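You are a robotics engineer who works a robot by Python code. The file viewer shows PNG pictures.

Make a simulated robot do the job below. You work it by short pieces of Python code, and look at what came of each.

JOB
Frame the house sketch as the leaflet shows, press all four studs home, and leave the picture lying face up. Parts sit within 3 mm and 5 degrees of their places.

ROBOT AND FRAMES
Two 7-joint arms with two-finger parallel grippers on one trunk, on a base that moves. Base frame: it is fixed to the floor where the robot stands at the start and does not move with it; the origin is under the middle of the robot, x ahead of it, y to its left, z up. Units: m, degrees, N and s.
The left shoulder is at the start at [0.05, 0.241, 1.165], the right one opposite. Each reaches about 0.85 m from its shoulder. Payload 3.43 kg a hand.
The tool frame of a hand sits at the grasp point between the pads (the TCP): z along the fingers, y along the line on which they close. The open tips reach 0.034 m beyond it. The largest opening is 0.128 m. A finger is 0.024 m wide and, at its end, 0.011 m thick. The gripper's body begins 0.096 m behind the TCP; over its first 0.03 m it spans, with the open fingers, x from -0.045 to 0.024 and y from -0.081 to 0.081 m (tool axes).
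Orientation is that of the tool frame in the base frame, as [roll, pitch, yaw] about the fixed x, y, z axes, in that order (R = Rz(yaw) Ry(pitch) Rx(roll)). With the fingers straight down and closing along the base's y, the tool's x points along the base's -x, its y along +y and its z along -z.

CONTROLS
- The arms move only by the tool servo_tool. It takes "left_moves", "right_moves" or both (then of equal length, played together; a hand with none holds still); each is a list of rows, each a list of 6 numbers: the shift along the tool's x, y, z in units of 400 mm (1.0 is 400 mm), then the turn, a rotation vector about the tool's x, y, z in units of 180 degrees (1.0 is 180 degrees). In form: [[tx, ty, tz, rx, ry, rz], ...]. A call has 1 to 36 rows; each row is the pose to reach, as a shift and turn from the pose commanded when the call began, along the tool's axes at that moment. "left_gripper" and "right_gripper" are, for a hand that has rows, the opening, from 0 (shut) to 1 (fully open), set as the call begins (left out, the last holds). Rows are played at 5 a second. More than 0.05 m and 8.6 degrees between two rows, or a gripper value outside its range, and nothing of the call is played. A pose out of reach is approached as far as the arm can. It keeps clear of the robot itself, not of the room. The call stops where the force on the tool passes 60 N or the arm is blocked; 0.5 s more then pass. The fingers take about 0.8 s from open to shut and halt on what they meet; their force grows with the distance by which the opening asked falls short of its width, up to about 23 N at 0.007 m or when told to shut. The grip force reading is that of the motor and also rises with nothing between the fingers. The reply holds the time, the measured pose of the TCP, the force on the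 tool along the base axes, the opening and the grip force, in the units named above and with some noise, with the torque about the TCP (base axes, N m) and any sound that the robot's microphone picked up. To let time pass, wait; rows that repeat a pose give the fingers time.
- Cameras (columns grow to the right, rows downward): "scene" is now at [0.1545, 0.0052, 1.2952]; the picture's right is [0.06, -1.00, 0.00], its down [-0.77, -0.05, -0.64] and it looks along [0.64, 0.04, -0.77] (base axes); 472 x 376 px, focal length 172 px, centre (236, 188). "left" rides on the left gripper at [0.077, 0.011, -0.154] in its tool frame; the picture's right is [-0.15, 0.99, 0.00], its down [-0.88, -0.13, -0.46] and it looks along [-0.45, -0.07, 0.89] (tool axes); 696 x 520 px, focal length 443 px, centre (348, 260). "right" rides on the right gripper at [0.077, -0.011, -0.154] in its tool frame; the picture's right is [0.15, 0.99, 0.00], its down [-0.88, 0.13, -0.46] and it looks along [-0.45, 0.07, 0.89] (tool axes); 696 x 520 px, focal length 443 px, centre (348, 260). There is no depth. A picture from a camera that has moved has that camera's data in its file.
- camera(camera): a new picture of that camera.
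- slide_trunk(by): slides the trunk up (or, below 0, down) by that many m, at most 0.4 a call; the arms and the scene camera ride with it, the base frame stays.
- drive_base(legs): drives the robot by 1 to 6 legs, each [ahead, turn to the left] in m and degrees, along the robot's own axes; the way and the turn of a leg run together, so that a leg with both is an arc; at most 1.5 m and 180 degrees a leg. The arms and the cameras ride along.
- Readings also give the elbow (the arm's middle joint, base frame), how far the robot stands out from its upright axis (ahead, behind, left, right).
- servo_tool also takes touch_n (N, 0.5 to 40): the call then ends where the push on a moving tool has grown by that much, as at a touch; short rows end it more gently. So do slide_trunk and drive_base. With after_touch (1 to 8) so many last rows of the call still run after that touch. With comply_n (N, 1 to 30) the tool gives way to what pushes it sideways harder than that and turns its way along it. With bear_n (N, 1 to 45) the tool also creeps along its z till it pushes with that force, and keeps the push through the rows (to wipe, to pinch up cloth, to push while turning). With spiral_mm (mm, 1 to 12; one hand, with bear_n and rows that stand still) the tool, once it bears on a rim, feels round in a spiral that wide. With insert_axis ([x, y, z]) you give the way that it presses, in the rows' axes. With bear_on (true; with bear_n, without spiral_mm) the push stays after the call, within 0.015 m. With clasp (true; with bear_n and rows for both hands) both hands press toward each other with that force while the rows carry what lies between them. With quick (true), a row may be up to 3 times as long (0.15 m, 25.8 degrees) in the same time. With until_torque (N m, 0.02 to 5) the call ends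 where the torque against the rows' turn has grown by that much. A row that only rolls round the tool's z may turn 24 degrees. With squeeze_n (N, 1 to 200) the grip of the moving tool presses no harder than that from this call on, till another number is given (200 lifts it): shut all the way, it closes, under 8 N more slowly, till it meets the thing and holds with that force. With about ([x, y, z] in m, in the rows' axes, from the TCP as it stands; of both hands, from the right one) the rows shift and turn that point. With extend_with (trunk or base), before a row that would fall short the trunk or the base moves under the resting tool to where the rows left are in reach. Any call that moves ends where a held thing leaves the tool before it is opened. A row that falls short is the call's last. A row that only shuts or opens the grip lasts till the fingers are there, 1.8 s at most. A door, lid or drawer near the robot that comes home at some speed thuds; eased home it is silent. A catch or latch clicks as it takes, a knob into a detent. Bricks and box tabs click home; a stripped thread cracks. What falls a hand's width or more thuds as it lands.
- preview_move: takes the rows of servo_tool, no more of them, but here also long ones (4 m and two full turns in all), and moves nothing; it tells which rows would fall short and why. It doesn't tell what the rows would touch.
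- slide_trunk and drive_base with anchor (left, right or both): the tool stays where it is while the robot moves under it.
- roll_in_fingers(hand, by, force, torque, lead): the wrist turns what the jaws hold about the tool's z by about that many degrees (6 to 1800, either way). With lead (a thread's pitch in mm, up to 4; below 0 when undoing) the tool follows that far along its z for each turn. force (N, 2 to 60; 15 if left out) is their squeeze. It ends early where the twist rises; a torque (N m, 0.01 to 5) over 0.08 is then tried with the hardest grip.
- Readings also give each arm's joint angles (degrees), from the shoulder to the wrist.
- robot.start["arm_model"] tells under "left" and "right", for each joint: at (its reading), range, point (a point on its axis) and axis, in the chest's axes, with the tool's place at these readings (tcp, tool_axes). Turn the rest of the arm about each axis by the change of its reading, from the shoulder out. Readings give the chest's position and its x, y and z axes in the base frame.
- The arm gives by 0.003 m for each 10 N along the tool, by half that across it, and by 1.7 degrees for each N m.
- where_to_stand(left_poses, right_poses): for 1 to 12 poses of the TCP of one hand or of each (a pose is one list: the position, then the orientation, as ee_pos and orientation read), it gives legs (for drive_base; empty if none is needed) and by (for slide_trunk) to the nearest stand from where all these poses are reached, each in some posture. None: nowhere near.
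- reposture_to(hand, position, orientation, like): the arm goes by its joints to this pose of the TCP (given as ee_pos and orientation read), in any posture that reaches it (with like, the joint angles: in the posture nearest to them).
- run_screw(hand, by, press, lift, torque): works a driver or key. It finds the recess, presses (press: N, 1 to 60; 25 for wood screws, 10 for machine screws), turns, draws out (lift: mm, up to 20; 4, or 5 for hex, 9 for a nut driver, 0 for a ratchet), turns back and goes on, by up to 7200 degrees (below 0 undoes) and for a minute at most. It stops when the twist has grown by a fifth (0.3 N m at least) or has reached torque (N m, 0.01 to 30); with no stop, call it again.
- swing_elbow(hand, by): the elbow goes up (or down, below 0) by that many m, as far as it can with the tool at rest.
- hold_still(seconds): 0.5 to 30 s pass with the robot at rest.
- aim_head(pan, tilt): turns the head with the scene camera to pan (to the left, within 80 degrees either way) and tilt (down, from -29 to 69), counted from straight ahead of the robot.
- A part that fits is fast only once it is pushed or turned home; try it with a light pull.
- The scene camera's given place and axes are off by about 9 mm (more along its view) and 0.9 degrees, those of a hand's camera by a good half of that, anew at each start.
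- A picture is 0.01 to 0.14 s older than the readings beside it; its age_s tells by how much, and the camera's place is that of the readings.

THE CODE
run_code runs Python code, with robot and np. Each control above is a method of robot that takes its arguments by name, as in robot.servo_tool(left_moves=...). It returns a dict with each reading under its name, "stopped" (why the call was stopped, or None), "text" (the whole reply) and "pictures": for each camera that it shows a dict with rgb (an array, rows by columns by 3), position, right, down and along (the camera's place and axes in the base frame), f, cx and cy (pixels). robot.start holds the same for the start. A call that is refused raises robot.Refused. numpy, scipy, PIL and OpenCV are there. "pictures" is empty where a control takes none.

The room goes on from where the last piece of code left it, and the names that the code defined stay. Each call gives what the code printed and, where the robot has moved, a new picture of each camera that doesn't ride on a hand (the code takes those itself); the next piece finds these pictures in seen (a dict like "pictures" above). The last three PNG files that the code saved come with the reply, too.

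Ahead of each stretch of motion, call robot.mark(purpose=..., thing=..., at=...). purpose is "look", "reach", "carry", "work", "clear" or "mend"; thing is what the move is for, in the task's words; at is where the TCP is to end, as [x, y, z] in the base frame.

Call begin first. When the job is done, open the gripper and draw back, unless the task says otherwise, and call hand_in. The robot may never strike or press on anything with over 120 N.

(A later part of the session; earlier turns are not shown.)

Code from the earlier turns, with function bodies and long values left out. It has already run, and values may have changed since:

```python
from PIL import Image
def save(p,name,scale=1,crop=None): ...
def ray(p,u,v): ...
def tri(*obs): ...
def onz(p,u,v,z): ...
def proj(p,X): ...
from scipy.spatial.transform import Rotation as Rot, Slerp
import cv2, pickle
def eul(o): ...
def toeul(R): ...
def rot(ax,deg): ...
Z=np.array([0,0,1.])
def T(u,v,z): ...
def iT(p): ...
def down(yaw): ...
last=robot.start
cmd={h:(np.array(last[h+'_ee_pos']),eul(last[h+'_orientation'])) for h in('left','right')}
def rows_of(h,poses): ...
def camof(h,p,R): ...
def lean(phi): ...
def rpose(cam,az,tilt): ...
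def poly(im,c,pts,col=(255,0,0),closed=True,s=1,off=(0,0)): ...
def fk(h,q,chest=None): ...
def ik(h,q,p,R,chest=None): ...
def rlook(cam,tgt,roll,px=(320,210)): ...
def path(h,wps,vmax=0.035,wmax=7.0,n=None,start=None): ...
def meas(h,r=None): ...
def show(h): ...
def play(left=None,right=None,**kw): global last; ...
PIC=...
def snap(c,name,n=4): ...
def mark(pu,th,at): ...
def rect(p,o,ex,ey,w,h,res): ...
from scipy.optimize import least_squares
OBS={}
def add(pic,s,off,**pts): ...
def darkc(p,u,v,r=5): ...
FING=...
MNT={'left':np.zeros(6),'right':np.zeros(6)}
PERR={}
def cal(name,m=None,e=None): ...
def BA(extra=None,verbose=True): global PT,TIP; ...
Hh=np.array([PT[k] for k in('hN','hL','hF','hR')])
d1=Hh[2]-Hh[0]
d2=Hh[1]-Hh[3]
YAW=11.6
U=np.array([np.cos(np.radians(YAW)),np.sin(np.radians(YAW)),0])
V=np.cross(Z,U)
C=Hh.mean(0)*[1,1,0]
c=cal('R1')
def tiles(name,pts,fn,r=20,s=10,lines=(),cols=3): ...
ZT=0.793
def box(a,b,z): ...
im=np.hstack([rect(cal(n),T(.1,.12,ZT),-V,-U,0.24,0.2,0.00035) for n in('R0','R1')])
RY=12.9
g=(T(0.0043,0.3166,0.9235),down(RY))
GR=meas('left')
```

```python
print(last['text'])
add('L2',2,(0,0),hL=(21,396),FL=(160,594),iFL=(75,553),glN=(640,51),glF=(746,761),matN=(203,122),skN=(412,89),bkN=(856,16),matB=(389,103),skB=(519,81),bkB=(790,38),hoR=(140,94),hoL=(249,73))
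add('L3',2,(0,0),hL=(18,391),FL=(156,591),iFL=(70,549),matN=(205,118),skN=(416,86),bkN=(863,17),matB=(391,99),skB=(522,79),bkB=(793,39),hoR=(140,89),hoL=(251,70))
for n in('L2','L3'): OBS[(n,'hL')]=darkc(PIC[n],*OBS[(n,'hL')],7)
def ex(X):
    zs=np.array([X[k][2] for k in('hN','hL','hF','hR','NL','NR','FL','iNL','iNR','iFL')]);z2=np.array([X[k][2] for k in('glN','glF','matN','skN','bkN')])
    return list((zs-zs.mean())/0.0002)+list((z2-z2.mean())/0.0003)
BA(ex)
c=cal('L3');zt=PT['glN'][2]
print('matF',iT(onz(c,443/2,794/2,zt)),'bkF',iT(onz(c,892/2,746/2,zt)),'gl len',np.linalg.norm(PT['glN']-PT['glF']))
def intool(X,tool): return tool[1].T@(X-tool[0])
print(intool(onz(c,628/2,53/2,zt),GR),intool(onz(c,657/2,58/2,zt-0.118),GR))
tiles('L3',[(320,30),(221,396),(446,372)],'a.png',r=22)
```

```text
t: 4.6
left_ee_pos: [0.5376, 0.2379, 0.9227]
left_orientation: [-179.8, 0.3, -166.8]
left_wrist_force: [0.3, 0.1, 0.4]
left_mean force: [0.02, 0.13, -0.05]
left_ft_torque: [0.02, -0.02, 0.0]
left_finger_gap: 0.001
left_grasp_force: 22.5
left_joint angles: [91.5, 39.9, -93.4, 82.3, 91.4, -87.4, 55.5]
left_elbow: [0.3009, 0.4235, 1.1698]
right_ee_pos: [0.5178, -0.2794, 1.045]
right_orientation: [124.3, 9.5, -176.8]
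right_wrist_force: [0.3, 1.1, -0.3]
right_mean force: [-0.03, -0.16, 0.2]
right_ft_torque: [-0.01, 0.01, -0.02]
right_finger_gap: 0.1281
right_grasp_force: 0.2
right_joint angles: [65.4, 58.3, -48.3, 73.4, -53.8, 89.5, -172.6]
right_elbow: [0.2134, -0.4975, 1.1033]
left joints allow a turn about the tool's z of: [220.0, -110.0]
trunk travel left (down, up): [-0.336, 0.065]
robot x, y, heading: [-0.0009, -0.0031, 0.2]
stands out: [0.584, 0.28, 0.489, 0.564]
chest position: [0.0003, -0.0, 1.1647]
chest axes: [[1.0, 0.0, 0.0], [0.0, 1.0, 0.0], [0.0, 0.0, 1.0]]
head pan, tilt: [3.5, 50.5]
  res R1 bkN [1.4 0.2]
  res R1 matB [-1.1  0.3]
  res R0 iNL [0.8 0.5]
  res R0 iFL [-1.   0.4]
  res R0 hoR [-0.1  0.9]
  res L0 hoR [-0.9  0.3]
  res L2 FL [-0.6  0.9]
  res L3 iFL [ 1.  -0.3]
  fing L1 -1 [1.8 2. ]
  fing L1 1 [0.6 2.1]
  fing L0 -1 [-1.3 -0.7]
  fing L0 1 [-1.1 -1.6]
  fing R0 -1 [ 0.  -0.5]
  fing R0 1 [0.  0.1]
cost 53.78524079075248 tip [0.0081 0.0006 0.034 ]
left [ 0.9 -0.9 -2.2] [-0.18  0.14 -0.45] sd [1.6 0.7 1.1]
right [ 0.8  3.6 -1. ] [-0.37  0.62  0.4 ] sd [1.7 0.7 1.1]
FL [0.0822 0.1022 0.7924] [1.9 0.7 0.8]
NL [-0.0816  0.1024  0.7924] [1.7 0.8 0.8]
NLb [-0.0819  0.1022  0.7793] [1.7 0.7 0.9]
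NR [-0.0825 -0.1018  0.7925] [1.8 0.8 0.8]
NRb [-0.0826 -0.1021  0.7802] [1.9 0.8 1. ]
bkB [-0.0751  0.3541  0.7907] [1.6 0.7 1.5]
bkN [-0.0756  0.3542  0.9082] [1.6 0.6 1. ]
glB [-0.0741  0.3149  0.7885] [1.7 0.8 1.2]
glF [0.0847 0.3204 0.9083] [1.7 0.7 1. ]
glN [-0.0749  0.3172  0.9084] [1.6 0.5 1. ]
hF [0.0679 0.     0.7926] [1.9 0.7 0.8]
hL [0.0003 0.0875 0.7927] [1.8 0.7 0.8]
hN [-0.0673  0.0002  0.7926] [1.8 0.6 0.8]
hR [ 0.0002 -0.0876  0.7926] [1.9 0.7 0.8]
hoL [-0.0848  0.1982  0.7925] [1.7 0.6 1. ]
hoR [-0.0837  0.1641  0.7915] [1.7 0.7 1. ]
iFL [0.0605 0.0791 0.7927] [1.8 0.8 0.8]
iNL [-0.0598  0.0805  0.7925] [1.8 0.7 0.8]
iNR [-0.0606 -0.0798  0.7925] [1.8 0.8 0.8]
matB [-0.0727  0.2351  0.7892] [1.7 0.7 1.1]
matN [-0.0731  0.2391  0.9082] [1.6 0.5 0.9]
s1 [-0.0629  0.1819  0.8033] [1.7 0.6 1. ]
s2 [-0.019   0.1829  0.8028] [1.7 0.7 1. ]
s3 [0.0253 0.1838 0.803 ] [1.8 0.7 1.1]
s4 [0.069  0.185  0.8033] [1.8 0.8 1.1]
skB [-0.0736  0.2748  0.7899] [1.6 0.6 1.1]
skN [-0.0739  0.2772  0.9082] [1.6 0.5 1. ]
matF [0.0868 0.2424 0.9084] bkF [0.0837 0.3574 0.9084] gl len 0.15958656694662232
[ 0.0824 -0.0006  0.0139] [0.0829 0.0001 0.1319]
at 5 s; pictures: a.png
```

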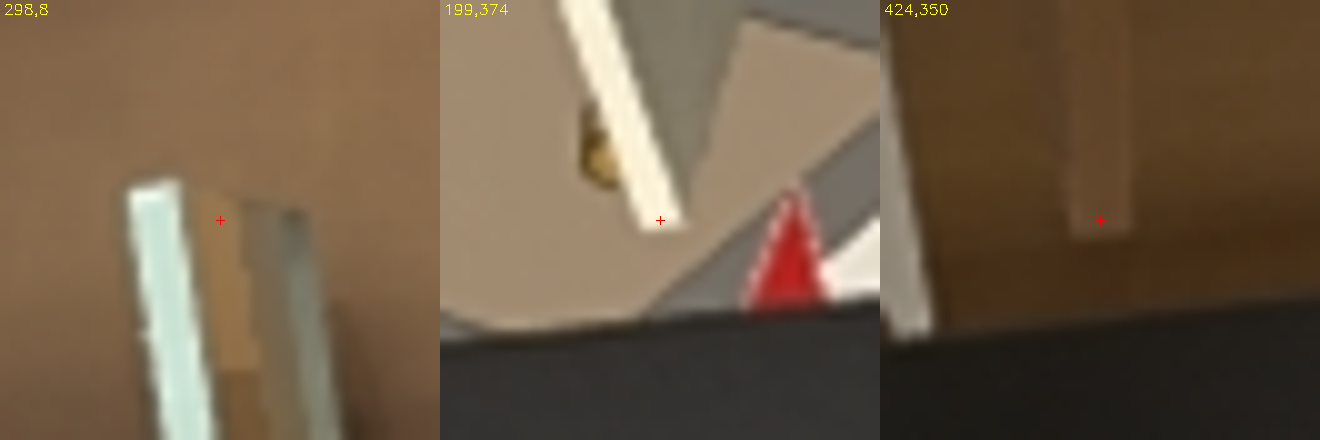

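```python
ZT=0.7926;SL,SH=0.1596,0.1196
SHT=dict(c=np.array([0.0829,0,0.1335]),R=rot([0,1,0],0.28))
def sheetpose(corner,phi,roll,yaw=0):
    Rs=rot(Z,yaw)@lean(phi)@rot([0,1,0],-roll);Rt=Rs@SHT['R'].T
    return T(*corner)-Rt@SHT['c'],Rt
def corners(pose):
    p,R=pose;return np.array([p+R@(SHT['c']+SHT['R']@np.array(d)) for d in[(0,0,0),(-SL,0,0),(-SL,0,-SH),(0,0,-SH)]])
def carry(hov):
    p,R=cmd['left'];u,v,z=iT(p)
    w=[(p+0.06*Z,R),(p+0.135*Z,R),(T(u-0.005,v-0.05,z+0.15),down(RY-10)),(T(-0.02,0.11,1.035),rot(V,-22)@down(RY-60)),(hov[0]+0.04*Z,hov[1]),hov]
    return path('left',w,vmax=0.03)
hov=sheetpose((0.053,0.0765,ZT+0.008),50,2.5)
ps=carry(hov)
for a in ps: print(iT(a[0]).round(3),iT(corners(a)[:2]).round(3).ravel())
print(robot.preview_move(left_moves=rows_of('left',ps))['text'])
```

```text
[0.004 0.317 0.937] [-0.079  0.315  0.803  0.081  0.318  0.803]
[0.004 0.317 0.962] [-0.079  0.315  0.829  0.081  0.318  0.828]
[0.004 0.317 0.992] [-0.079  0.315  0.858  0.081  0.318  0.858]
[0.004 0.317 1.022] [-0.079  0.315  0.888  0.081  0.318  0.887]
[0.004 0.317 1.051] [-0.079  0.315  0.918  0.081  0.318  0.917]
[0.002 0.298 1.069] [-0.08   0.301  0.935  0.079  0.295  0.934]
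[-0.     0.268  1.073] [-0.083  0.28   0.94   0.075  0.257  0.939]
[-0.003  0.242  1.073] [-0.082  0.264  0.938  0.072  0.222  0.939]
[-0.006  0.22   1.07 ] [-0.077  0.252  0.933  0.071  0.193  0.939]
[-0.008  0.2    1.066] [-0.069  0.241  0.927  0.072  0.166  0.938]
[-0.011  0.182  1.061] [-0.058  0.232  0.92   0.072  0.141  0.937]
[-0.013  0.165  1.056] [-0.047  0.221  0.913  0.072  0.118  0.936]
[-0.015  0.148  1.05 ] [-0.035  0.21   0.907  0.072  0.094  0.933]
[-0.017  0.13   1.043] [-0.022  0.197  0.901  0.07   0.07   0.93 ]
[-0.02   0.11   1.035] [-0.01   0.181  0.895  0.067  0.044  0.925]
[-0.023  0.089  1.026] [0.002 0.163 0.89  0.064 0.018 0.919]
[-0.026  0.068  1.016] [ 0.015  0.145  0.885  0.06  -0.006  0.91 ]
[-0.029  0.047  1.004] [ 0.027  0.125  0.879  0.057 -0.03   0.9  ]
[-0.032  0.026  0.988] [ 0.039  0.105  0.872  0.053 -0.054  0.887]
[-0.034  0.007  0.967] [ 0.05   0.084  0.859  0.05  -0.076  0.867]
[-0.035  0.     0.939] [ 0.053  0.077  0.833  0.049 -0.083  0.839]
[-0.035  0.     0.916] [ 0.053  0.077  0.811  0.049 -0.083  0.816]
[-0.035  0.     0.906] [ 0.053  0.077  0.801  0.049 -0.083  0.806]
every row is in reach
at 5 s; pictures: scene
```

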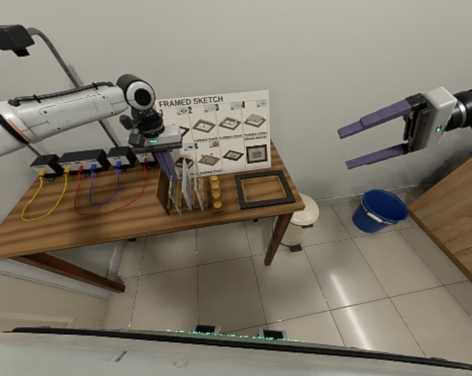

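```python
def carry(hov):
    p,R=cmd['left'];u,v,z=iT(p)
    w=[(p+0.06*Z,R),(p+0.138*Z,R),(T(u-0.005,v-0.04,z+0.155),down(RY-10)),(T(-0.02,0.10,1.045),rot(V,-20)@down(RY-60)),(hov[0]+0.04*Z,hov[1]),hov]
    return path('left',w,vmax=0.03)
mark('carry','glass pane',hov[0])
play(carry(hov))
def frame_lines(): return [(box(.0602,.0802,ZT),(0,255,0))]
def view(name,fn,s=2,crop=None,lines=None):
    c=cal(name);crop=crop or (0,0,696,520)
    im=Image.fromarray(c['rgb']).crop(crop);im=np.array(im.resize((int(im.width*s),int(im.height*s)),Image.BICUBIC))
    for l in lines or []: poly(im,c,l[0],l[1],True,s,crop[:2])
    Image.fromarray(im).save(fn)
snap('left','L4');snap('right','R4')
print(iT(corners(meas('left'))))
view('L4','l.png');view('R4','r.png',4,(100,0,420,260),frame_lines()+[(corners(meas('left')),(255,0,0))])
tiles('L4',[T(.0602,.0802,ZT),corners(meas('left'))[0],PT['hF']],'a.png',r=22)
```

```text
t 9.6 stopped: None
  | left joints allow a turn about the tool's z of: [190.0, -190.0]
left T [-0.0331  0.0011  0.9077] err mm [2.2 0.9 1.9] deg [-0.08  0.02  0.29] F [-0.1, 0.5, -0.6] tq [-0.01, 0.03, 0.04] gap 0.0007 gf 23.2 q [  95.   -8. -111.   77.   59.  -75.   16.]
[[ 0.0547  0.0777  0.8023]
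 [ 0.0511 -0.0818  0.8079]
 [-0.0257 -0.0768  0.8994]
 [-0.022   0.0826  0.8939]]
at 10 s; pictures: scene, l.png, r.png, a.png
```

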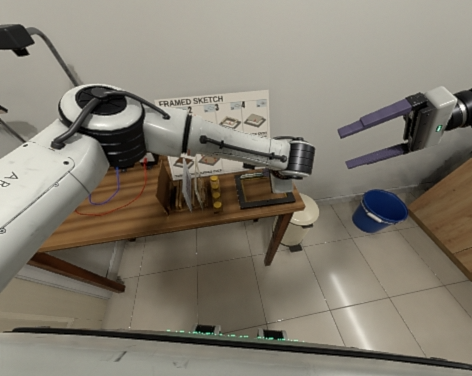

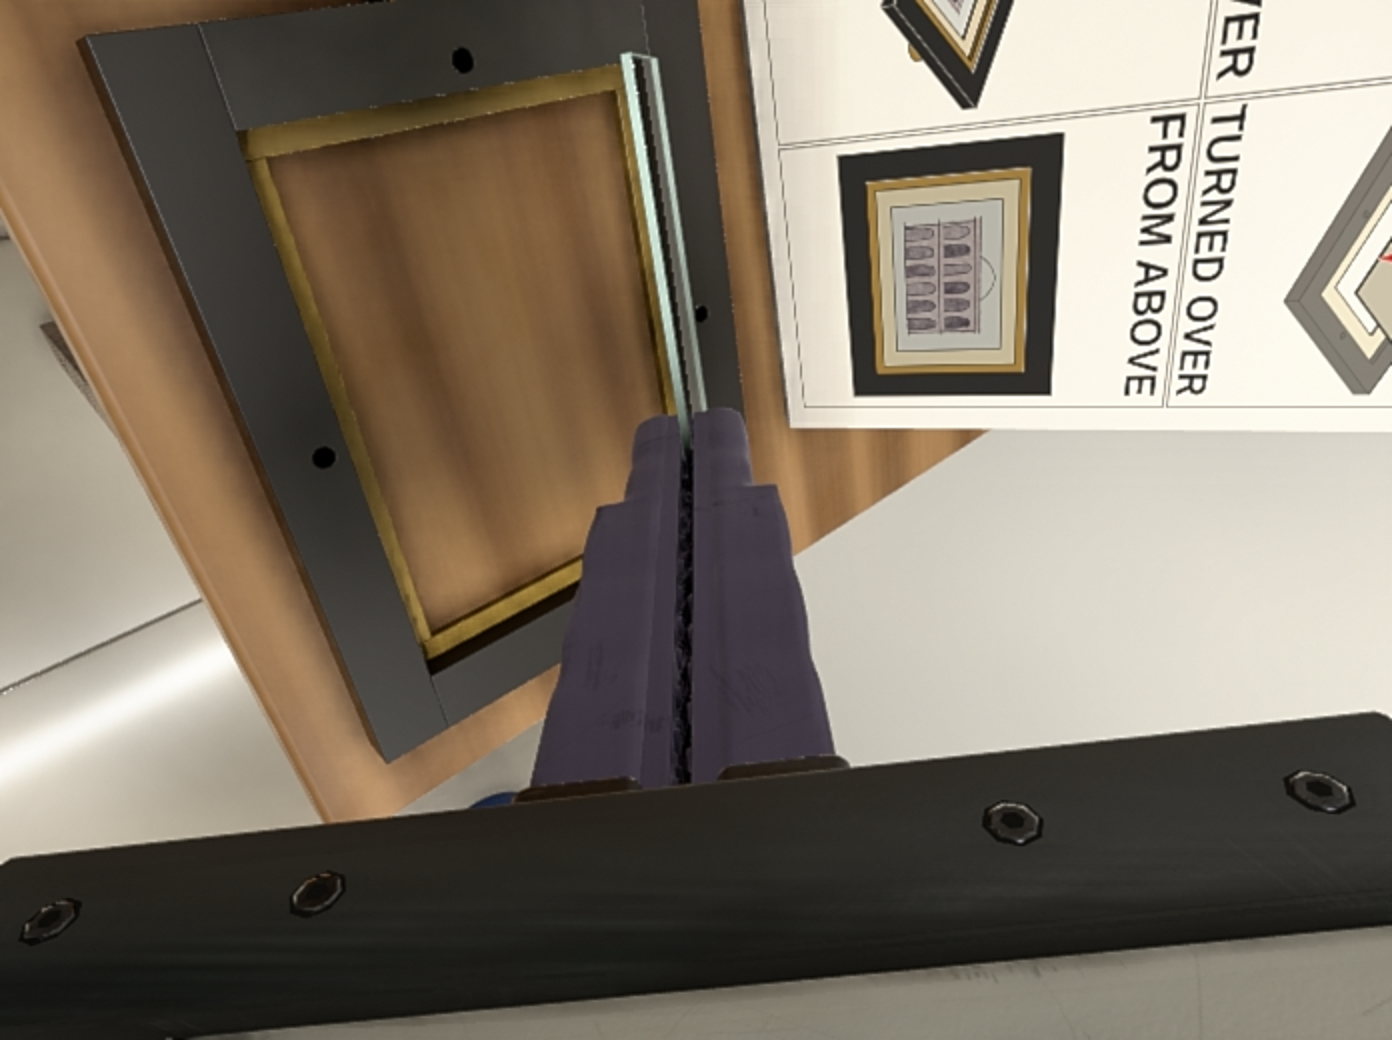

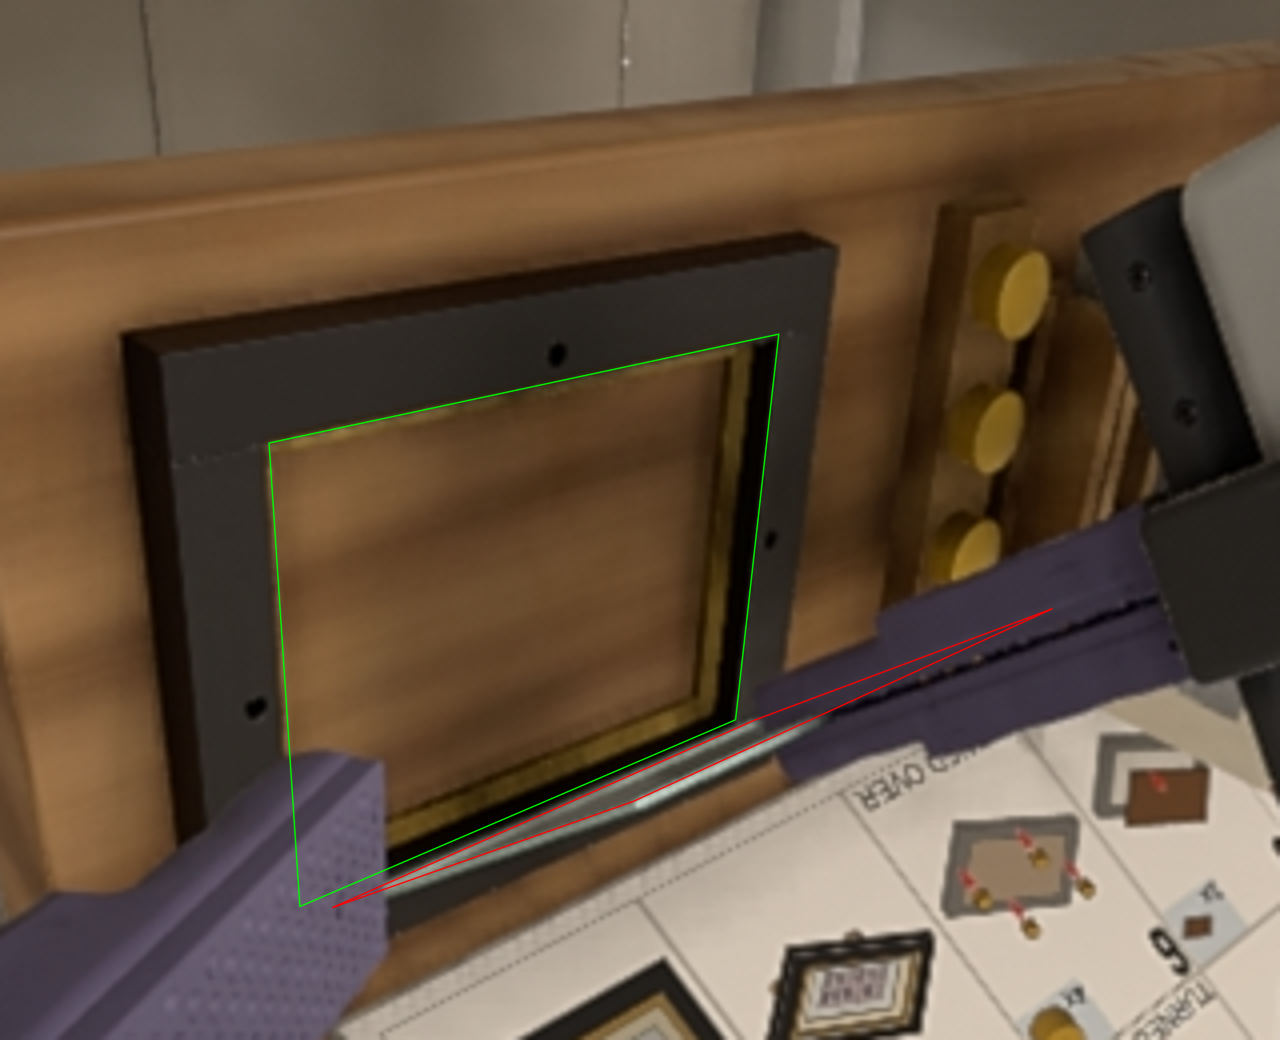

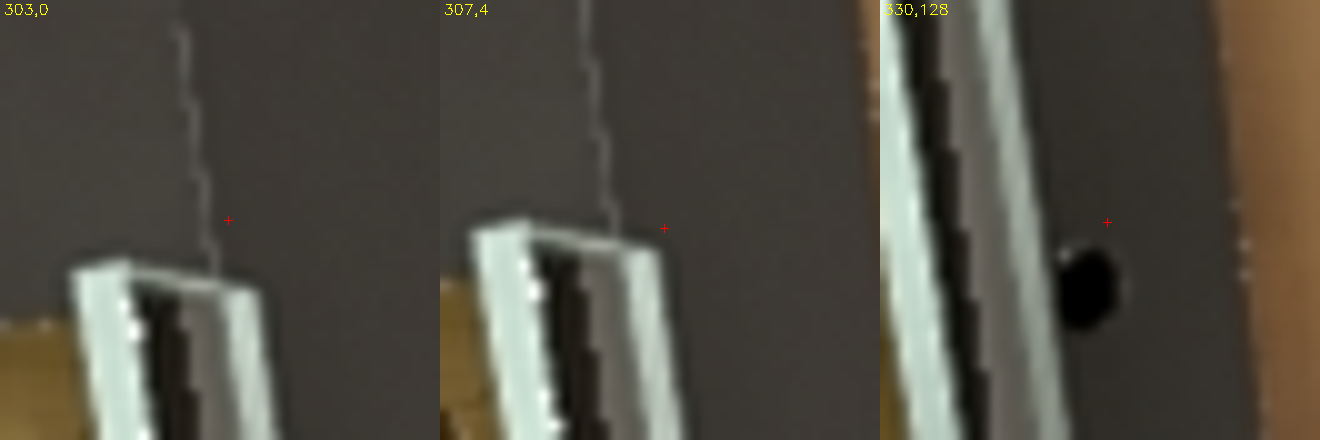

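```python
def camR(p):
    M=np.c_[p['right'],p['down'],p['along']];u_,_,v_=np.linalg.svd(M);return u_@v_
NOM={}
for h in('left','right'):
    ps=[p for p in PIC.values() if p['hand']==h]
    ts=np.array([intool(p['position'],p['tool']) for p in ps]);Rs=Rot.from_matrix([p['tool'][1].T@camR(p) for p in ps])
    print(ts,np.degrees((Rs*Rs.mean().inv()).as_rotvec()))
    NOM[h]=(ts.mean(0),Rs.mean().as_matrix())
for i in range(3):
    p=robot.camera(camera='left')['pictures']['left'];print(p['position'],p['along'])
add('L4',2,(0,0),hL=(462,60),hN=(323,457),hF=(700.6,313.6),NL=(87,37),NR=(386,763),iNL=(236,130),iNR=(432,675))
for k in('hL','hN'): OBS[('L4',k)]=darkc(PIC['L4'],*OBS[('L4',k)],9)
BA(ex)
print({k:(np.r_[v[:3]*1000,np.degrees(v[3:])]).round(2) for k,v in PERR.items()})
tiles('L4',[OBS[('L4',k)] for k in('NL','NR','iNL','iNR','hN','hL')],'a.png',r=22,lines=[([PT[k] for k in('NL','NR','iNR','iNL')],(0,255,0))])
```

```text
[[ 0.076   0.0122 -0.154 ]
 [ 0.0777  0.0119 -0.1546]
 [ 0.077   0.0109 -0.1546]
 [ 0.077   0.0116 -0.1546]
 [ 0.0765  0.01   -0.1541]] [[-0.0366 -0.0884 -0.0167]
 [ 0.0831 -0.075   0.057 ]
 [-0.0261  0.1472 -0.0229]
 [ 0.0054 -0.0344 -0.0034]
 [-0.0258  0.0505 -0.0141]]
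[[ 0.0764 -0.0112 -0.1533]
 [ 0.0771 -0.0115 -0.1536]
 [ 0.0769 -0.0128 -0.1537]] [[ 0.0314 -0.0785 -0.079 ]
 [ 0.0185  0.05   -0.0145]
 [-0.05    0.0285  0.0935]]
[ 0.4572 -0.0162  1.0292] [ 0.5974 -0.3787 -0.707 ]
[ 0.4572 -0.0162  1.0292] [ 0.5974 -0.3787 -0.707 ]
[ 0.4572 -0.0162  1.0292] [ 0.5974 -0.3787 -0.707 ]
  res L1 NL [-0.9  0.4]
  res R1 matN [0.9 0. ]
  res R1 bkN [1.5 0.2]
  res R1 matB [-1.1  0.3]
  res R0 iNL [1.1 0.5]
  res R0 iFL [-1.   0.4]
  res R0 hoR [-0.1  0.8]
  res L0 hoR [-0.9  0.3]
  res L3 iFL [ 1.  -0.3]
  fing L1 -1 [2.3 2.1]
  fing L1 1 [1.  2.2]
  fing L0 -1 [-0.7 -0.5]
  fing L0 1 [-0.7 -1.6]
  fing R0 -1 [ 0.3 -0.5]
  fing R0 1 [ 0.2 -0. ]
cost 58.488745770964904 tip [0.0109 0.0005 0.034 ]
left [ 3.7 -0.8 -2.4] [-0.13  0.17 -0.38] sd [0.7 0.6 0.8]
right [ 3.5  3.8 -1.1] [-0.33  0.64  0.45] sd [0.8 0.7 1.1]
FL [0.0791 0.1018 0.7926] [0.7 0.5 0.7]
NL [-0.0847  0.1019  0.7926] [0.5 0.4 0.7]
NLb [-0.0849  0.1019  0.7795] [0.6 0.5 0.8]
NR [-0.0856 -0.1016  0.7926] [0.6 0.7 0.7]
NRb [-0.0858 -0.1022  0.7806] [0.7 0.7 0.9]
bkB [-0.0779  0.3539  0.7905] [0.6 0.5 1.4]
bkN [-0.0783  0.3541  0.9081] [0.6 0.4 0.9]
glB [-0.0769  0.3147  0.7883] [0.7 0.6 1.1]
glF [0.082  0.3201 0.9082] [0.8 0.5 0.9]
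glN [-0.0776  0.3171  0.9083] [0.6 0.4 0.9]
hF [ 0.0645 -0.0004  0.7927] [0.7 0.5 0.7]
hL [-0.0028  0.0871  0.7929] [0.6 0.4 0.7]
hN [-0.0705 -0.      0.7928] [0.5 0.4 0.7]
hR [-0.0031 -0.0878  0.7928] [0.7 0.6 0.7]
hoL [-0.0878  0.1979  0.7925] [0.5 0.4 0.9]
hoR [-0.0867  0.1638  0.7916] [0.5 0.5 0.9]
iFL [0.0574 0.0787 0.7929] [0.7 0.6 0.7]
iNL [-0.063   0.0804  0.7927] [0.5 0.4 0.7]
iNR [-0.0634 -0.08    0.7927] [0.7 0.6 0.7]
matB [-0.0756  0.2348  0.7892] [0.6 0.5 1.1]
matN [-0.076   0.2389  0.9081] [0.5 0.4 0.8]
s1 [-0.0659  0.1816  0.8033] [0.6 0.4 0.9]
s2 [-0.022   0.1825  0.8027] [0.6 0.5 0.9]
s3 [0.0223 0.1834 0.803 ] [0.7 0.5 1. ]
s4 [0.066  0.1846 0.8033] [0.8 0.6 1. ]
skB [-0.0765  0.2745  0.7898] [0.6 0.4 1. ]
skN [-0.0767  0.277   0.908 ] [0.5 0.4 0.9]
{'L0': array([ 0.06,  0.  ,  0.03, -0.02, -0.02,  0.02]), 'L1': array([ 0.79,  0.14, -0.12,  0.05, -0.01,  0.1 ]), 'R0': array([-0.07, -0.08, -0.04, -0.01,  0.03, -0.02]), 'R1': array([ 0.11, -0.03,  0.1 ,  0.01, -0.03, -0.02]), 'L2': array([-0.14,  0.11,  0.19, -0.01, -0.03, -0.04]), 'L3': array([-0.18, -0.71, -0.16, -0.01,  0.09, -0.05]), 'L4': array([-0.1 ,  0.17,  0.  ,  0.02,  0.01,  0.02])}
at 10 s; pictures: a.png
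```

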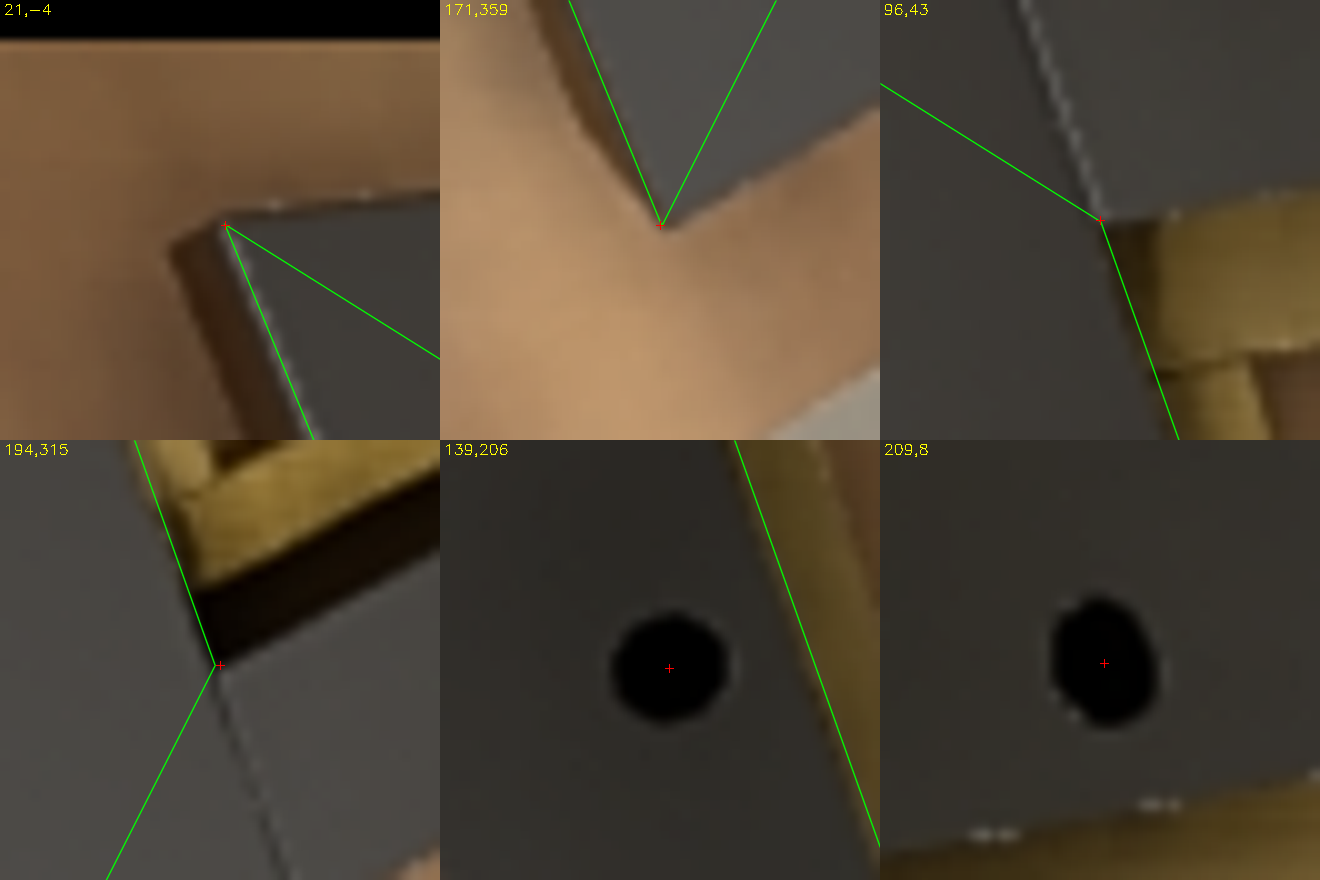

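```python
NOM['left']=(np.array([0.077,0.011,-0.154]),NOM['left'][1]);NOM['right']=(np.array([0.077,-0.011,-0.154]),NOM['right'][1])
def fixpic(p):
    if p['hand']=='scene' or p.get('fixed'): return p
    t,Rn=NOM[p['hand']];tp,tR=p['tool']
    tR=Rot.from_matrix([tR,camR(p)@Rn.T]).mean().as_matrix();M=tR@Rn
    p.update(tool=(tp,tR),position=tp+tR@t,right=M[:,0],down=M[:,1],along=M[:,2],fixed=True);return p
for p in PIC.values(): fixpic(p)
_snap=snap
def snap(c,name,n=3): return fixpic(_snap(c,name,n))
OBS[('L4','NR')]=(193.3,382.3);OBS[('L4','NL')]=(43.2,17.9)
import io,contextlib
with contextlib.redirect_stdout(io.StringIO()) as f: BA(ex)
print('\n'.join(f.getvalue().split('\n')[:22]))
Hh=np.array([PT[k] for k in('hN','hL','hF','hR')]);d1=Hh[2]-Hh[0];d2=Hh[1]-Hh[3]
print(np.degrees(np.arctan2(d1[1],d1[0])),np.degrees(np.arctan2(d2[1],d2[0]))-90,np.linalg.norm(d1),np.linalg.norm(d2))
C=Hh.mean(0)*[1,1,0];ZT=Hh[:,2].mean();print(C,ZT)
for k in PT: print(k,iT(PT[k]),end='; ')
print({k:(np.r_[v[:3]*1000,np.degrees(v[3:])]).round(2) for k,v in PERR.items()})
def toolpt(h,u,v,z):
    t,Rn=NOM[h];m=MNT[h];d=Rot.from_rotvec(m[3:]).as_matrix()@Rn@np.array([(u-348)/443.4,(v-260)/443.4,1]);o=t+m[:3]
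    return o+d*(z-o[2])/d[2]
zt=GR[0][2]-PT['glN'][2]
print(zt,toolpt('left',312.9,26.5,zt),toolpt('left',327.2,29,zt+SH))
c=cal('L4')
print('left wall',iT(onz(c,306,32.3,ZT)),iT(onz(c,118,65,ZT)),'far wall',iT(onz(c,324.3,26,ZT)))
for dz in(0.006,0.008,0.010): print(dz,iT(onz(c,214,329.8,ZT-dz)),iT(onz(c,216,337.5,ZT)))
```

```text
res R1 matN [0.9 0. ]
  res R1 bkN [1.4 0.1]
  res R1 matB [-1.1  0.3]
  res R0 NR [-0.9 -0.2]
  res R0 iNL [1.2 0.5]
  res R0 iFL [-0.9  0.4]
  res R0 hoR [-0.2  0.9]
  res L0 bkB [-0.4  0.8]
  res L3 iFL [ 1.  -0.3]
  fing L1 -1 [0.3 0.4]
  fing L1 1 [0.8 0.3]
  fing L0 -1 [0.6 0.4]
  fing L0 1 [ 0.1 -0.4]
  fing R0 -1 [ 0.5 -0.5]
  fing R0 1 [-0.1 -0.3]
cost 56.07227644324248 tip [0.0109 0.001  0.0338]
left [ 3.7 -0.  -4.2] [-0.17  0.12 -0.45] sd [0.7 0.5 0.8]
right [ 3.3  3.4 -2.4] [-0.34  0.62  0.4 ] sd [0.7 0.7 1.1]
FL [0.08   0.1021 0.7933] [0.7 0.5 0.7]
NL [-0.0843  0.1025  0.7933] [0.5 0.4 0.7]
NLb [-0.0845  0.1022  0.7799] [0.6 0.5 0.8]
NR [-0.0853 -0.1026  0.7934] [0.6 0.6 0.7]
11.47910620124526 11.494342105042861 0.1354790564487878 0.17552982566132938
[ 0.5919 -0.0753  0.    ] 0.7935094186560194
FL [0.0822 0.1025 0.7933]; NL [-0.0821  0.1029  0.7933]; NLb [-0.0822  0.1025  0.7799]; NR [-0.083  -0.1023  0.7934]; NRb [-0.0831 -0.1023  0.7811]; bkB [-0.0754  0.355   0.7913]; bkN [-0.0759  0.3551  0.9092]; glB [-0.0744  0.3157  0.789 ]; glF [0.0848 0.3212 0.9092]; glN [-0.0752  0.318   0.9093]; hF [ 0.0677 -0.0001  0.7935]; hL [0.0002 0.0877 0.7936]; hN [-0.0678  0.0002  0.7935]; hR [-0.0001 -0.0878  0.7935]; hoL [-0.0851  0.1987  0.7932]; hoR [-0.084   0.1645  0.7923]; iFL [0.0604 0.0793 0.7936]; iNL [-0.0602  0.0811  0.7933]; iNR [-0.0607 -0.0801  0.7934]; matB [-0.0729  0.2356  0.7899]; matN [-0.0735  0.2398  0.9092]; s1 [-0.0632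  0.1824  0.8041]; s2 [-0.0192  0.1833  0.8035]; s3 [0.0252 0.1843 0.8037]; s4 [0.069  0.1854 0.804 ]; skB [-0.0738  0.2754  0.7906]; skN [-0.0742  0.2779  0.9091]; {'L0': array([ 0.23,  0.19,  0.04,  0.03, -0.07,  0.06]), 'L1': array([ 0.28,  0.37,  0.05,  0.02, -0.03,  0.06]), 'R0': array([ 0.06, -0.14, -0.02, -0.03, -0.01, -0.03]), 'R1': array([-0.01, -0.02,  0.16,  0.03, -0.01,  0.02]), 'L2': array([-0.27, -0.18,  0.15, -0.03,  0.01, -0.04]), 'L3': array([-0.13, -0.38, -0.08, -0.02,  0.06, -0.05]), 'L4': array([-0.12,  0.16, -0.59,  0.05,  0.05,  0.01])}
0.013417821632962013 [ 0.0847 -0.0001  0.0134] [0.085  0.0001 0.133 ]
left wall [0.0473 0.0806 0.7935] [-0.0603  0.0812  0.7935] far wall [0.0613 0.0822 0.7935]
0.006 [-0.0584 -0.0784  0.7875] [-0.0604 -0.0802  0.7935]
0.008 [-0.0579 -0.0798  0.7855] [-0.0604 -0.0802  0.7935]
0.01 [-0.0573 -0.0811  0.7835] [-0.0604 -0.0802  0.7935]
at 10 s; pictures: none, as the robot has not moved
```

```python
YAW=11.5;U=np.array([np.cos(np.radians(YAW)),np.sin(np.radians(YAW)),0]);V=np.cross(Z,U)
SL,SH=0.160,0.120
SHT=dict(c=np.array([0.085,0,0.1334]),R=rot([0,1,0],0.2))
def frame_lines(): return [(box(.0606,.0806,ZT),(0,255,0))]
def comp(h,pose):
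    """command that should bring the measured pose to pose"""
    pm,Rm=meas(h);pc,Rc=cmd[h]
    return pose[0]+pc-pm,Rc@Rm.T@pose[1]
print(iT(corners(meas('left'))))
t1=comp('left',sheetpose((0.056,0.0782,ZT+0.002),50,2.5));t2=comp('left',sheetpose((0.056,0.0785,ZT-0.002),50,2.5))
mark('carry','glass pane',t2[0])
play([t1,t2],touch_n=3)
print(iT(corners(meas('left'))))
snap('left','L5')
view('L5','l.png',6,(190,0,400,170))
```

```text
[[ 0.0568  0.0803  0.8023]
 [ 0.0533 -0.0796  0.808 ]
 [-0.0237 -0.0746  0.8999]
 [-0.0202  0.0852  0.8942]]
t 10.5 stopped: None
  | left joints allow a turn about the tool's z of: [170.0, -190.0]
left T [-0.0324 -0.0006  0.896 ] err mm [2.  0.4 1.2] deg [-0.19 -0.07  0.23] F [-0.2, 0.2, -0.3] tq [0.0, 0.0, -0.01] gap 0.0007 gf 23.3 q [  94.   -9. -111.   76.   58.  -74.   16.]
[[ 0.056   0.0777  0.7908]
 [ 0.0514 -0.0821  0.7965]
 [-0.0258 -0.0766  0.8882]
 [-0.0211  0.0832  0.8825]]
at 11 s; pictures: scene, l.png
```

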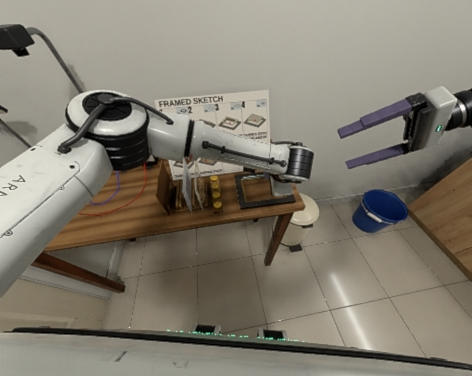

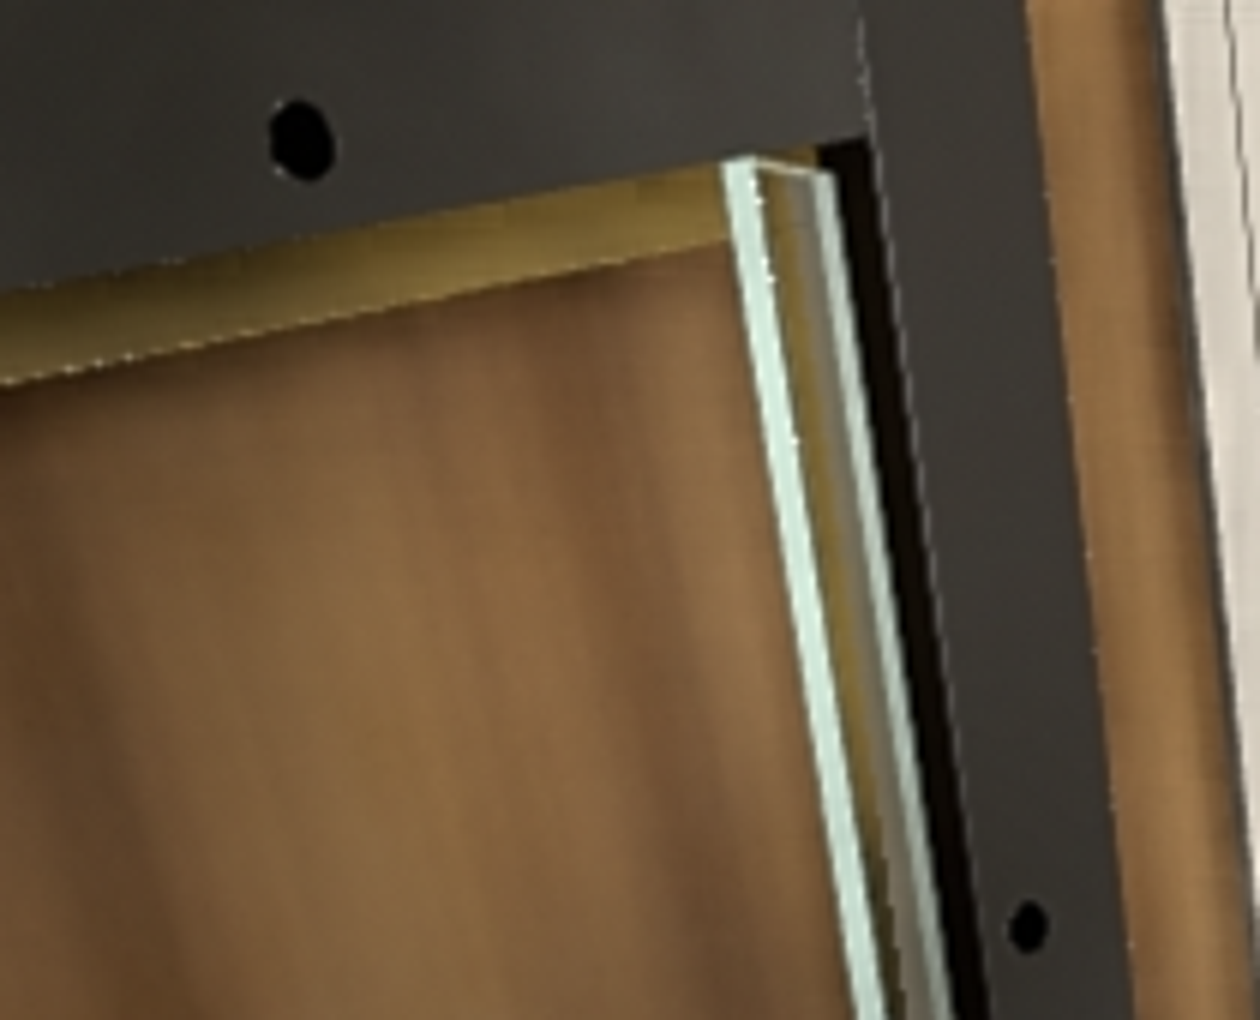

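```python
HOLE={'hN':(-.06775,0),'hL':(0,.08775),'hF':(.06775,0),'hR':(0,-.08775)}
def holes(name,ks=('hN','hL','hF')):
    c=cal(name);o={}
    for k in ks:
        X=T(*HOLE[k],ZT);uv=proj(c,X);r=int(0.0045*443/((X-c['position'])@c['along']))+2
        try:
            uv=darkc(c,*uv,r);o[k]=((iT(onz(c,*uv,ZT))[:2]-HOLE[k])*1000).round(1)
        except Exception as e: o[k]=None
    print(name,'hole offsets mm',o);return o
holes('L5')
ts=[comp('left',sheetpose(*a)) for a in[((0.056,0.0806,ZT-0.0028),50,2.5),((0.0565,0.0808,ZT-0.0035),50,1.2),((0.057,0.0807,ZT-0.0045),50,0)]]
mark('carry','glass pane',ts[-1][0])
play(ts,touch_n=3)
print(iT(corners(meas('left'))))
snap('left','L6');holes('L6');snap('right','R6');holes('R6',('hN','hL','hR'))
view('L6','l.png',6,(190,0,400,170));view('R6','r.png',6,(120,100,340,260))
```

```text
L5 hole offsets mm {'hN': array([-0.5, -0.2]), 'hL': array([-0.2, -0.3]), 'hF': array([-0.1, -0.5])}
t 11.6 stopped: None
  | left joints allow a turn about the tool's z of: [140.0, -190.0]
left T [-0.0301 -0.0043  0.8913] err mm [ 0.9 -0.   1.1] deg [0.03 0.08 0.15] F [0.2, -0.2, -0.2] tq [0.0, 0.02, -0.04] gap 0.0007 gf 23.5 q [  93.  -12. -112.   72.   59.  -76.   15.]
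[[ 0.0558  0.0806  0.7891]
 [ 0.0556 -0.0794  0.7884]
 [-0.0214 -0.0797  0.8805]
 [-0.0212  0.0803  0.8812]]
L6 hole offsets mm {'hN': array([-1.3, -0.5]), 'hL': array([-1.5, -0.1]), 'hF': array([-1., -0.])}
R6 hole offsets mm {'hN': array([1.3, 1.2]), 'hL': array([-1.8, -6.9]), 'hR': array([1.2, 1.4])}
at 12 s; pictures: scene, l.png, r.png
```

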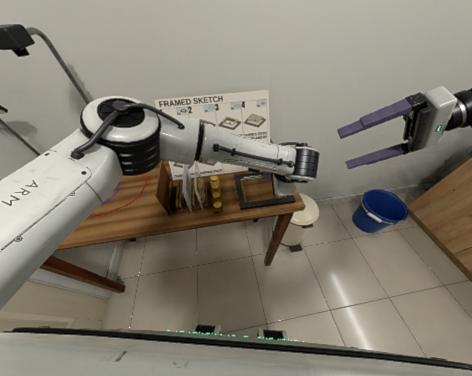

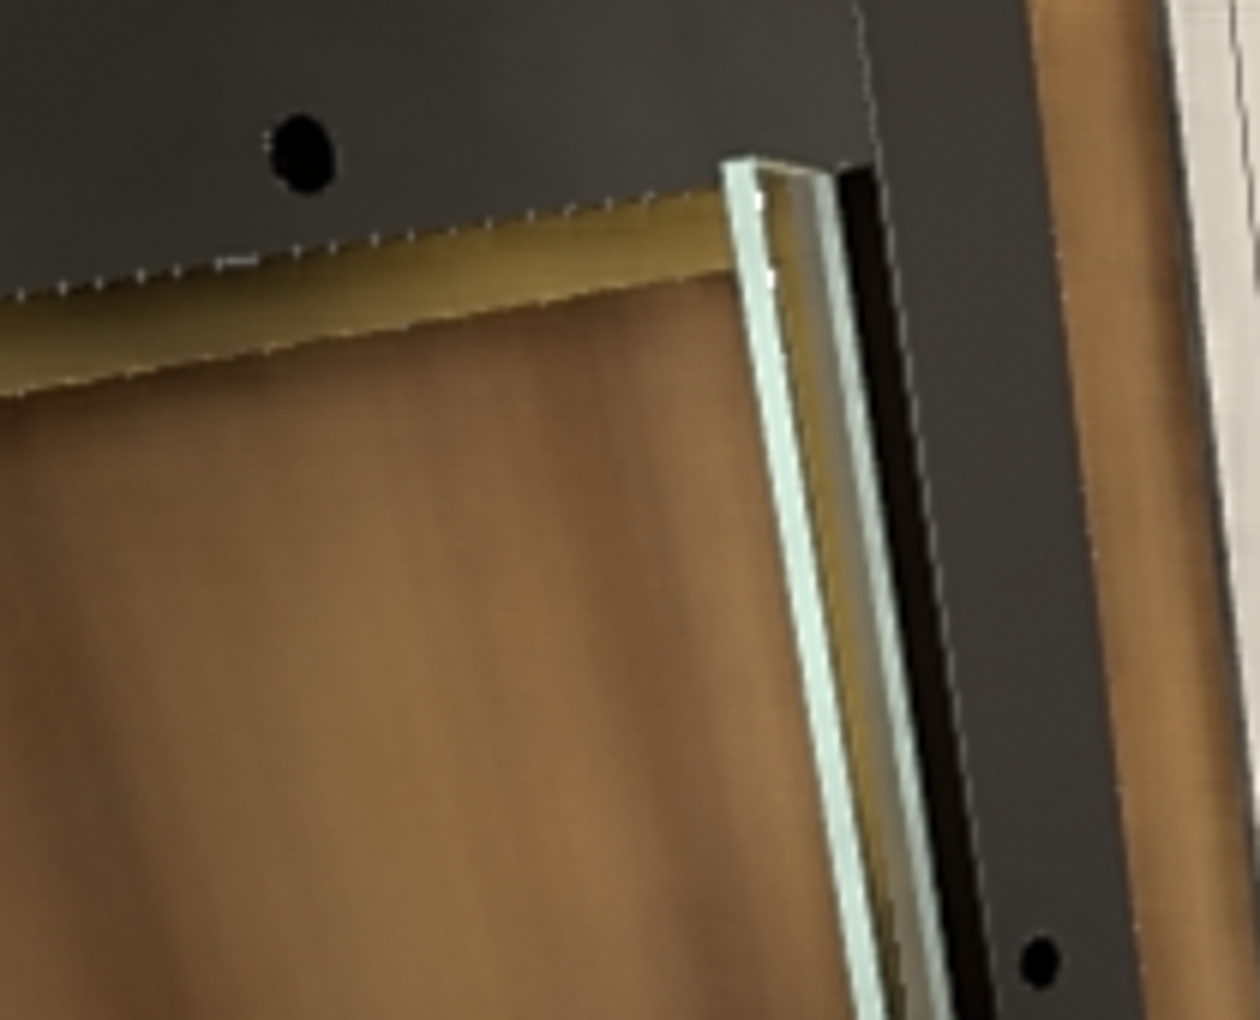

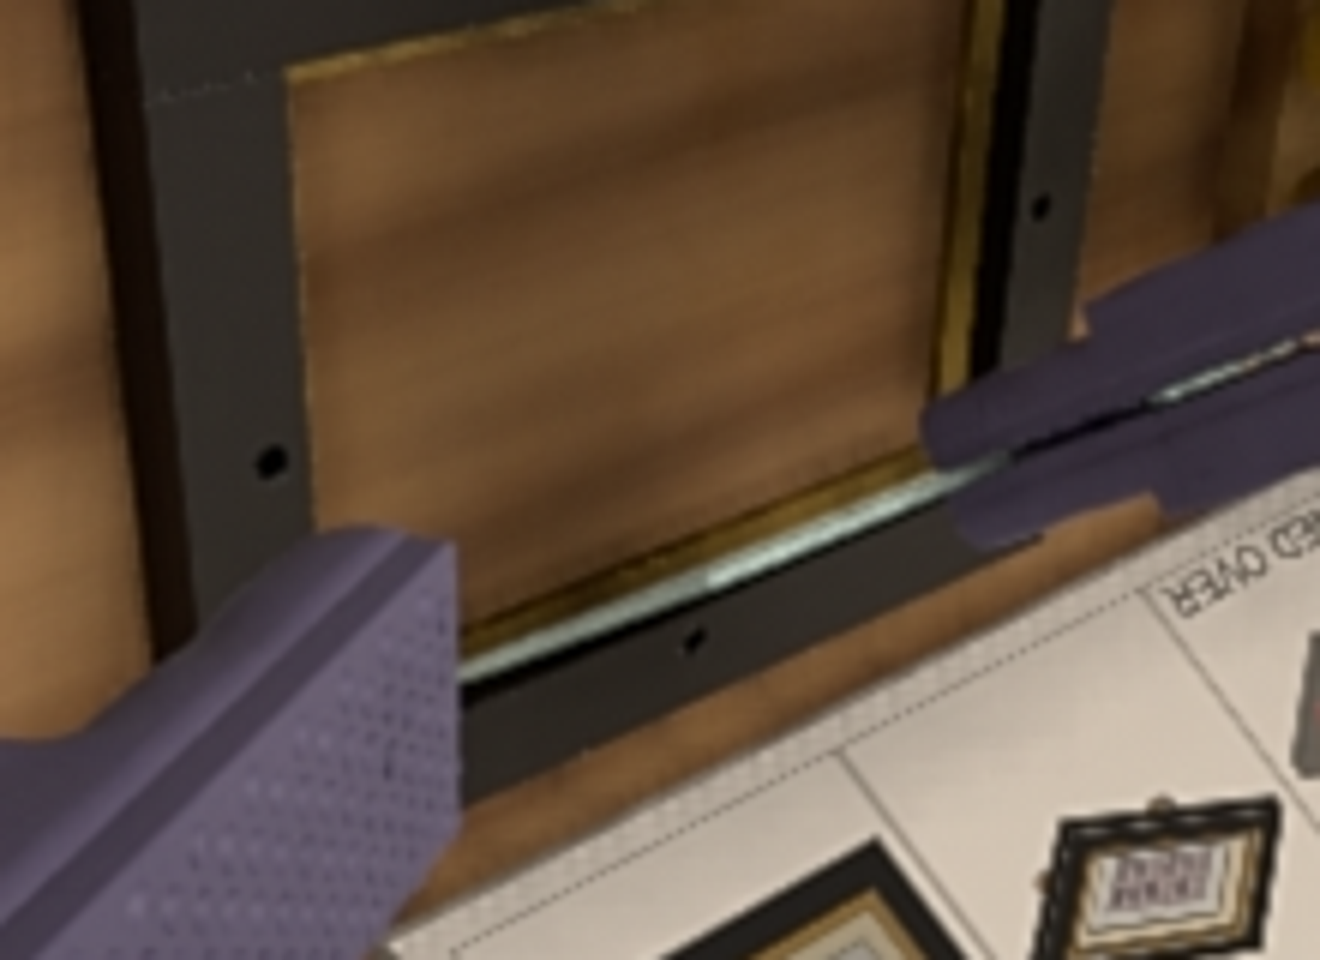

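```python
GAP=0.026
def layrows(zf,v0,seq,phi=50,uf=0.0595):
    R=lean(phi);a=R[:,2];n=R[:,1];out=[]
    for th,d in seq:
        E=T(uf-SH*np.cos(np.radians(th)),v0,zf+SH*np.sin(np.radians(th)))
        out.append((E+d*a-0.034*a+GAP/2*n,R))
    return out
ts=[comp('left',sheetpose((0.0578,0.0802,ZT-0.0072),50,0))]
play(ts,touch_n=2.5)
print(iT(corners(meas('left'))))
v0=iT(meas('left')[0])[1]
ts=[comp('left',a) for a in layrows(ZT-0.0085,v0,[(44,.020),(43,.0195),(39,.018),(33,.015),(27,.0125),(22,.0105)])]
mark('carry','glass pane',ts[-1][0])
print(iT(cmd['left'][0]),[iT(a[0]) for a in ts])
play(ts,left_gripper=GAP/0.128)
snap('left','L7');holes('L7');snap('right','R7')
view('L7','l.png',2);view('R7','r.png',4,(100,0,420,260))
```

```text
t 12.1 stopped: None
  | left joints allow a turn about the tool's z of: [140.0, -190.0]
left T [-0.0268 -0.0033  0.8887] err mm [2.2 0.9 1.1] deg [0.4  0.05 0.08] F [-0.5, -0.4, -0.9] tq [0.0, 0.02, 0.03] gap 0.0007 gf 22.3 q [  93.  -11. -112.   71.   58.  -76.   14.]
[[ 0.0594  0.0817  0.787 ]
 [ 0.0592 -0.0783  0.786 ]
 [-0.0181 -0.0788  0.8778]
 [-0.0179  0.0812  0.8787]]
[-0.029  -0.0043  0.8876] [array([-0.028 , -0.0043,  0.8864]), array([-0.0298, -0.0043,  0.8852]), array([-0.0363, -0.0043,  0.8801]), array([-0.0456, -0.0043,  0.8722]), array([-0.0535, -0.0043,  0.8632]), array([-0.0591, -0.0043,  0.8553])]
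t 13.8 stopped: None
  | left joints allow a turn about the tool's z of: [90.0, -180.0]
left T [-0.0563 -0.0041  0.8566] err mm [2.8 0.2 1.3] deg [-0.01  0.07 -0.12] F [-0.4, 0.1, 0.2] tq [-0.03, -0.05, -0.02] gap 0.0263 gf 0.1 q [  89.  -13. -115.   74.   55.  -76.   21.]
numpy/_core/fromnumeric.py:3860: RuntimeWarning: Mean of empty slice.
  return _methods._mean(a, axis=axis, dtype=dtype,
numpy/_core/_methods.py:144: RuntimeWarning: invalid value encountered in scalar divide
  ret = ret.dtype.type(ret / rcount)
L7 hole offsets mm {'hN': array([-0.5,  0.6]), 'hL': None, 'hF': array([0.1, 1.1])}
at 14 s; pictures: scene, l.png, r.png
```

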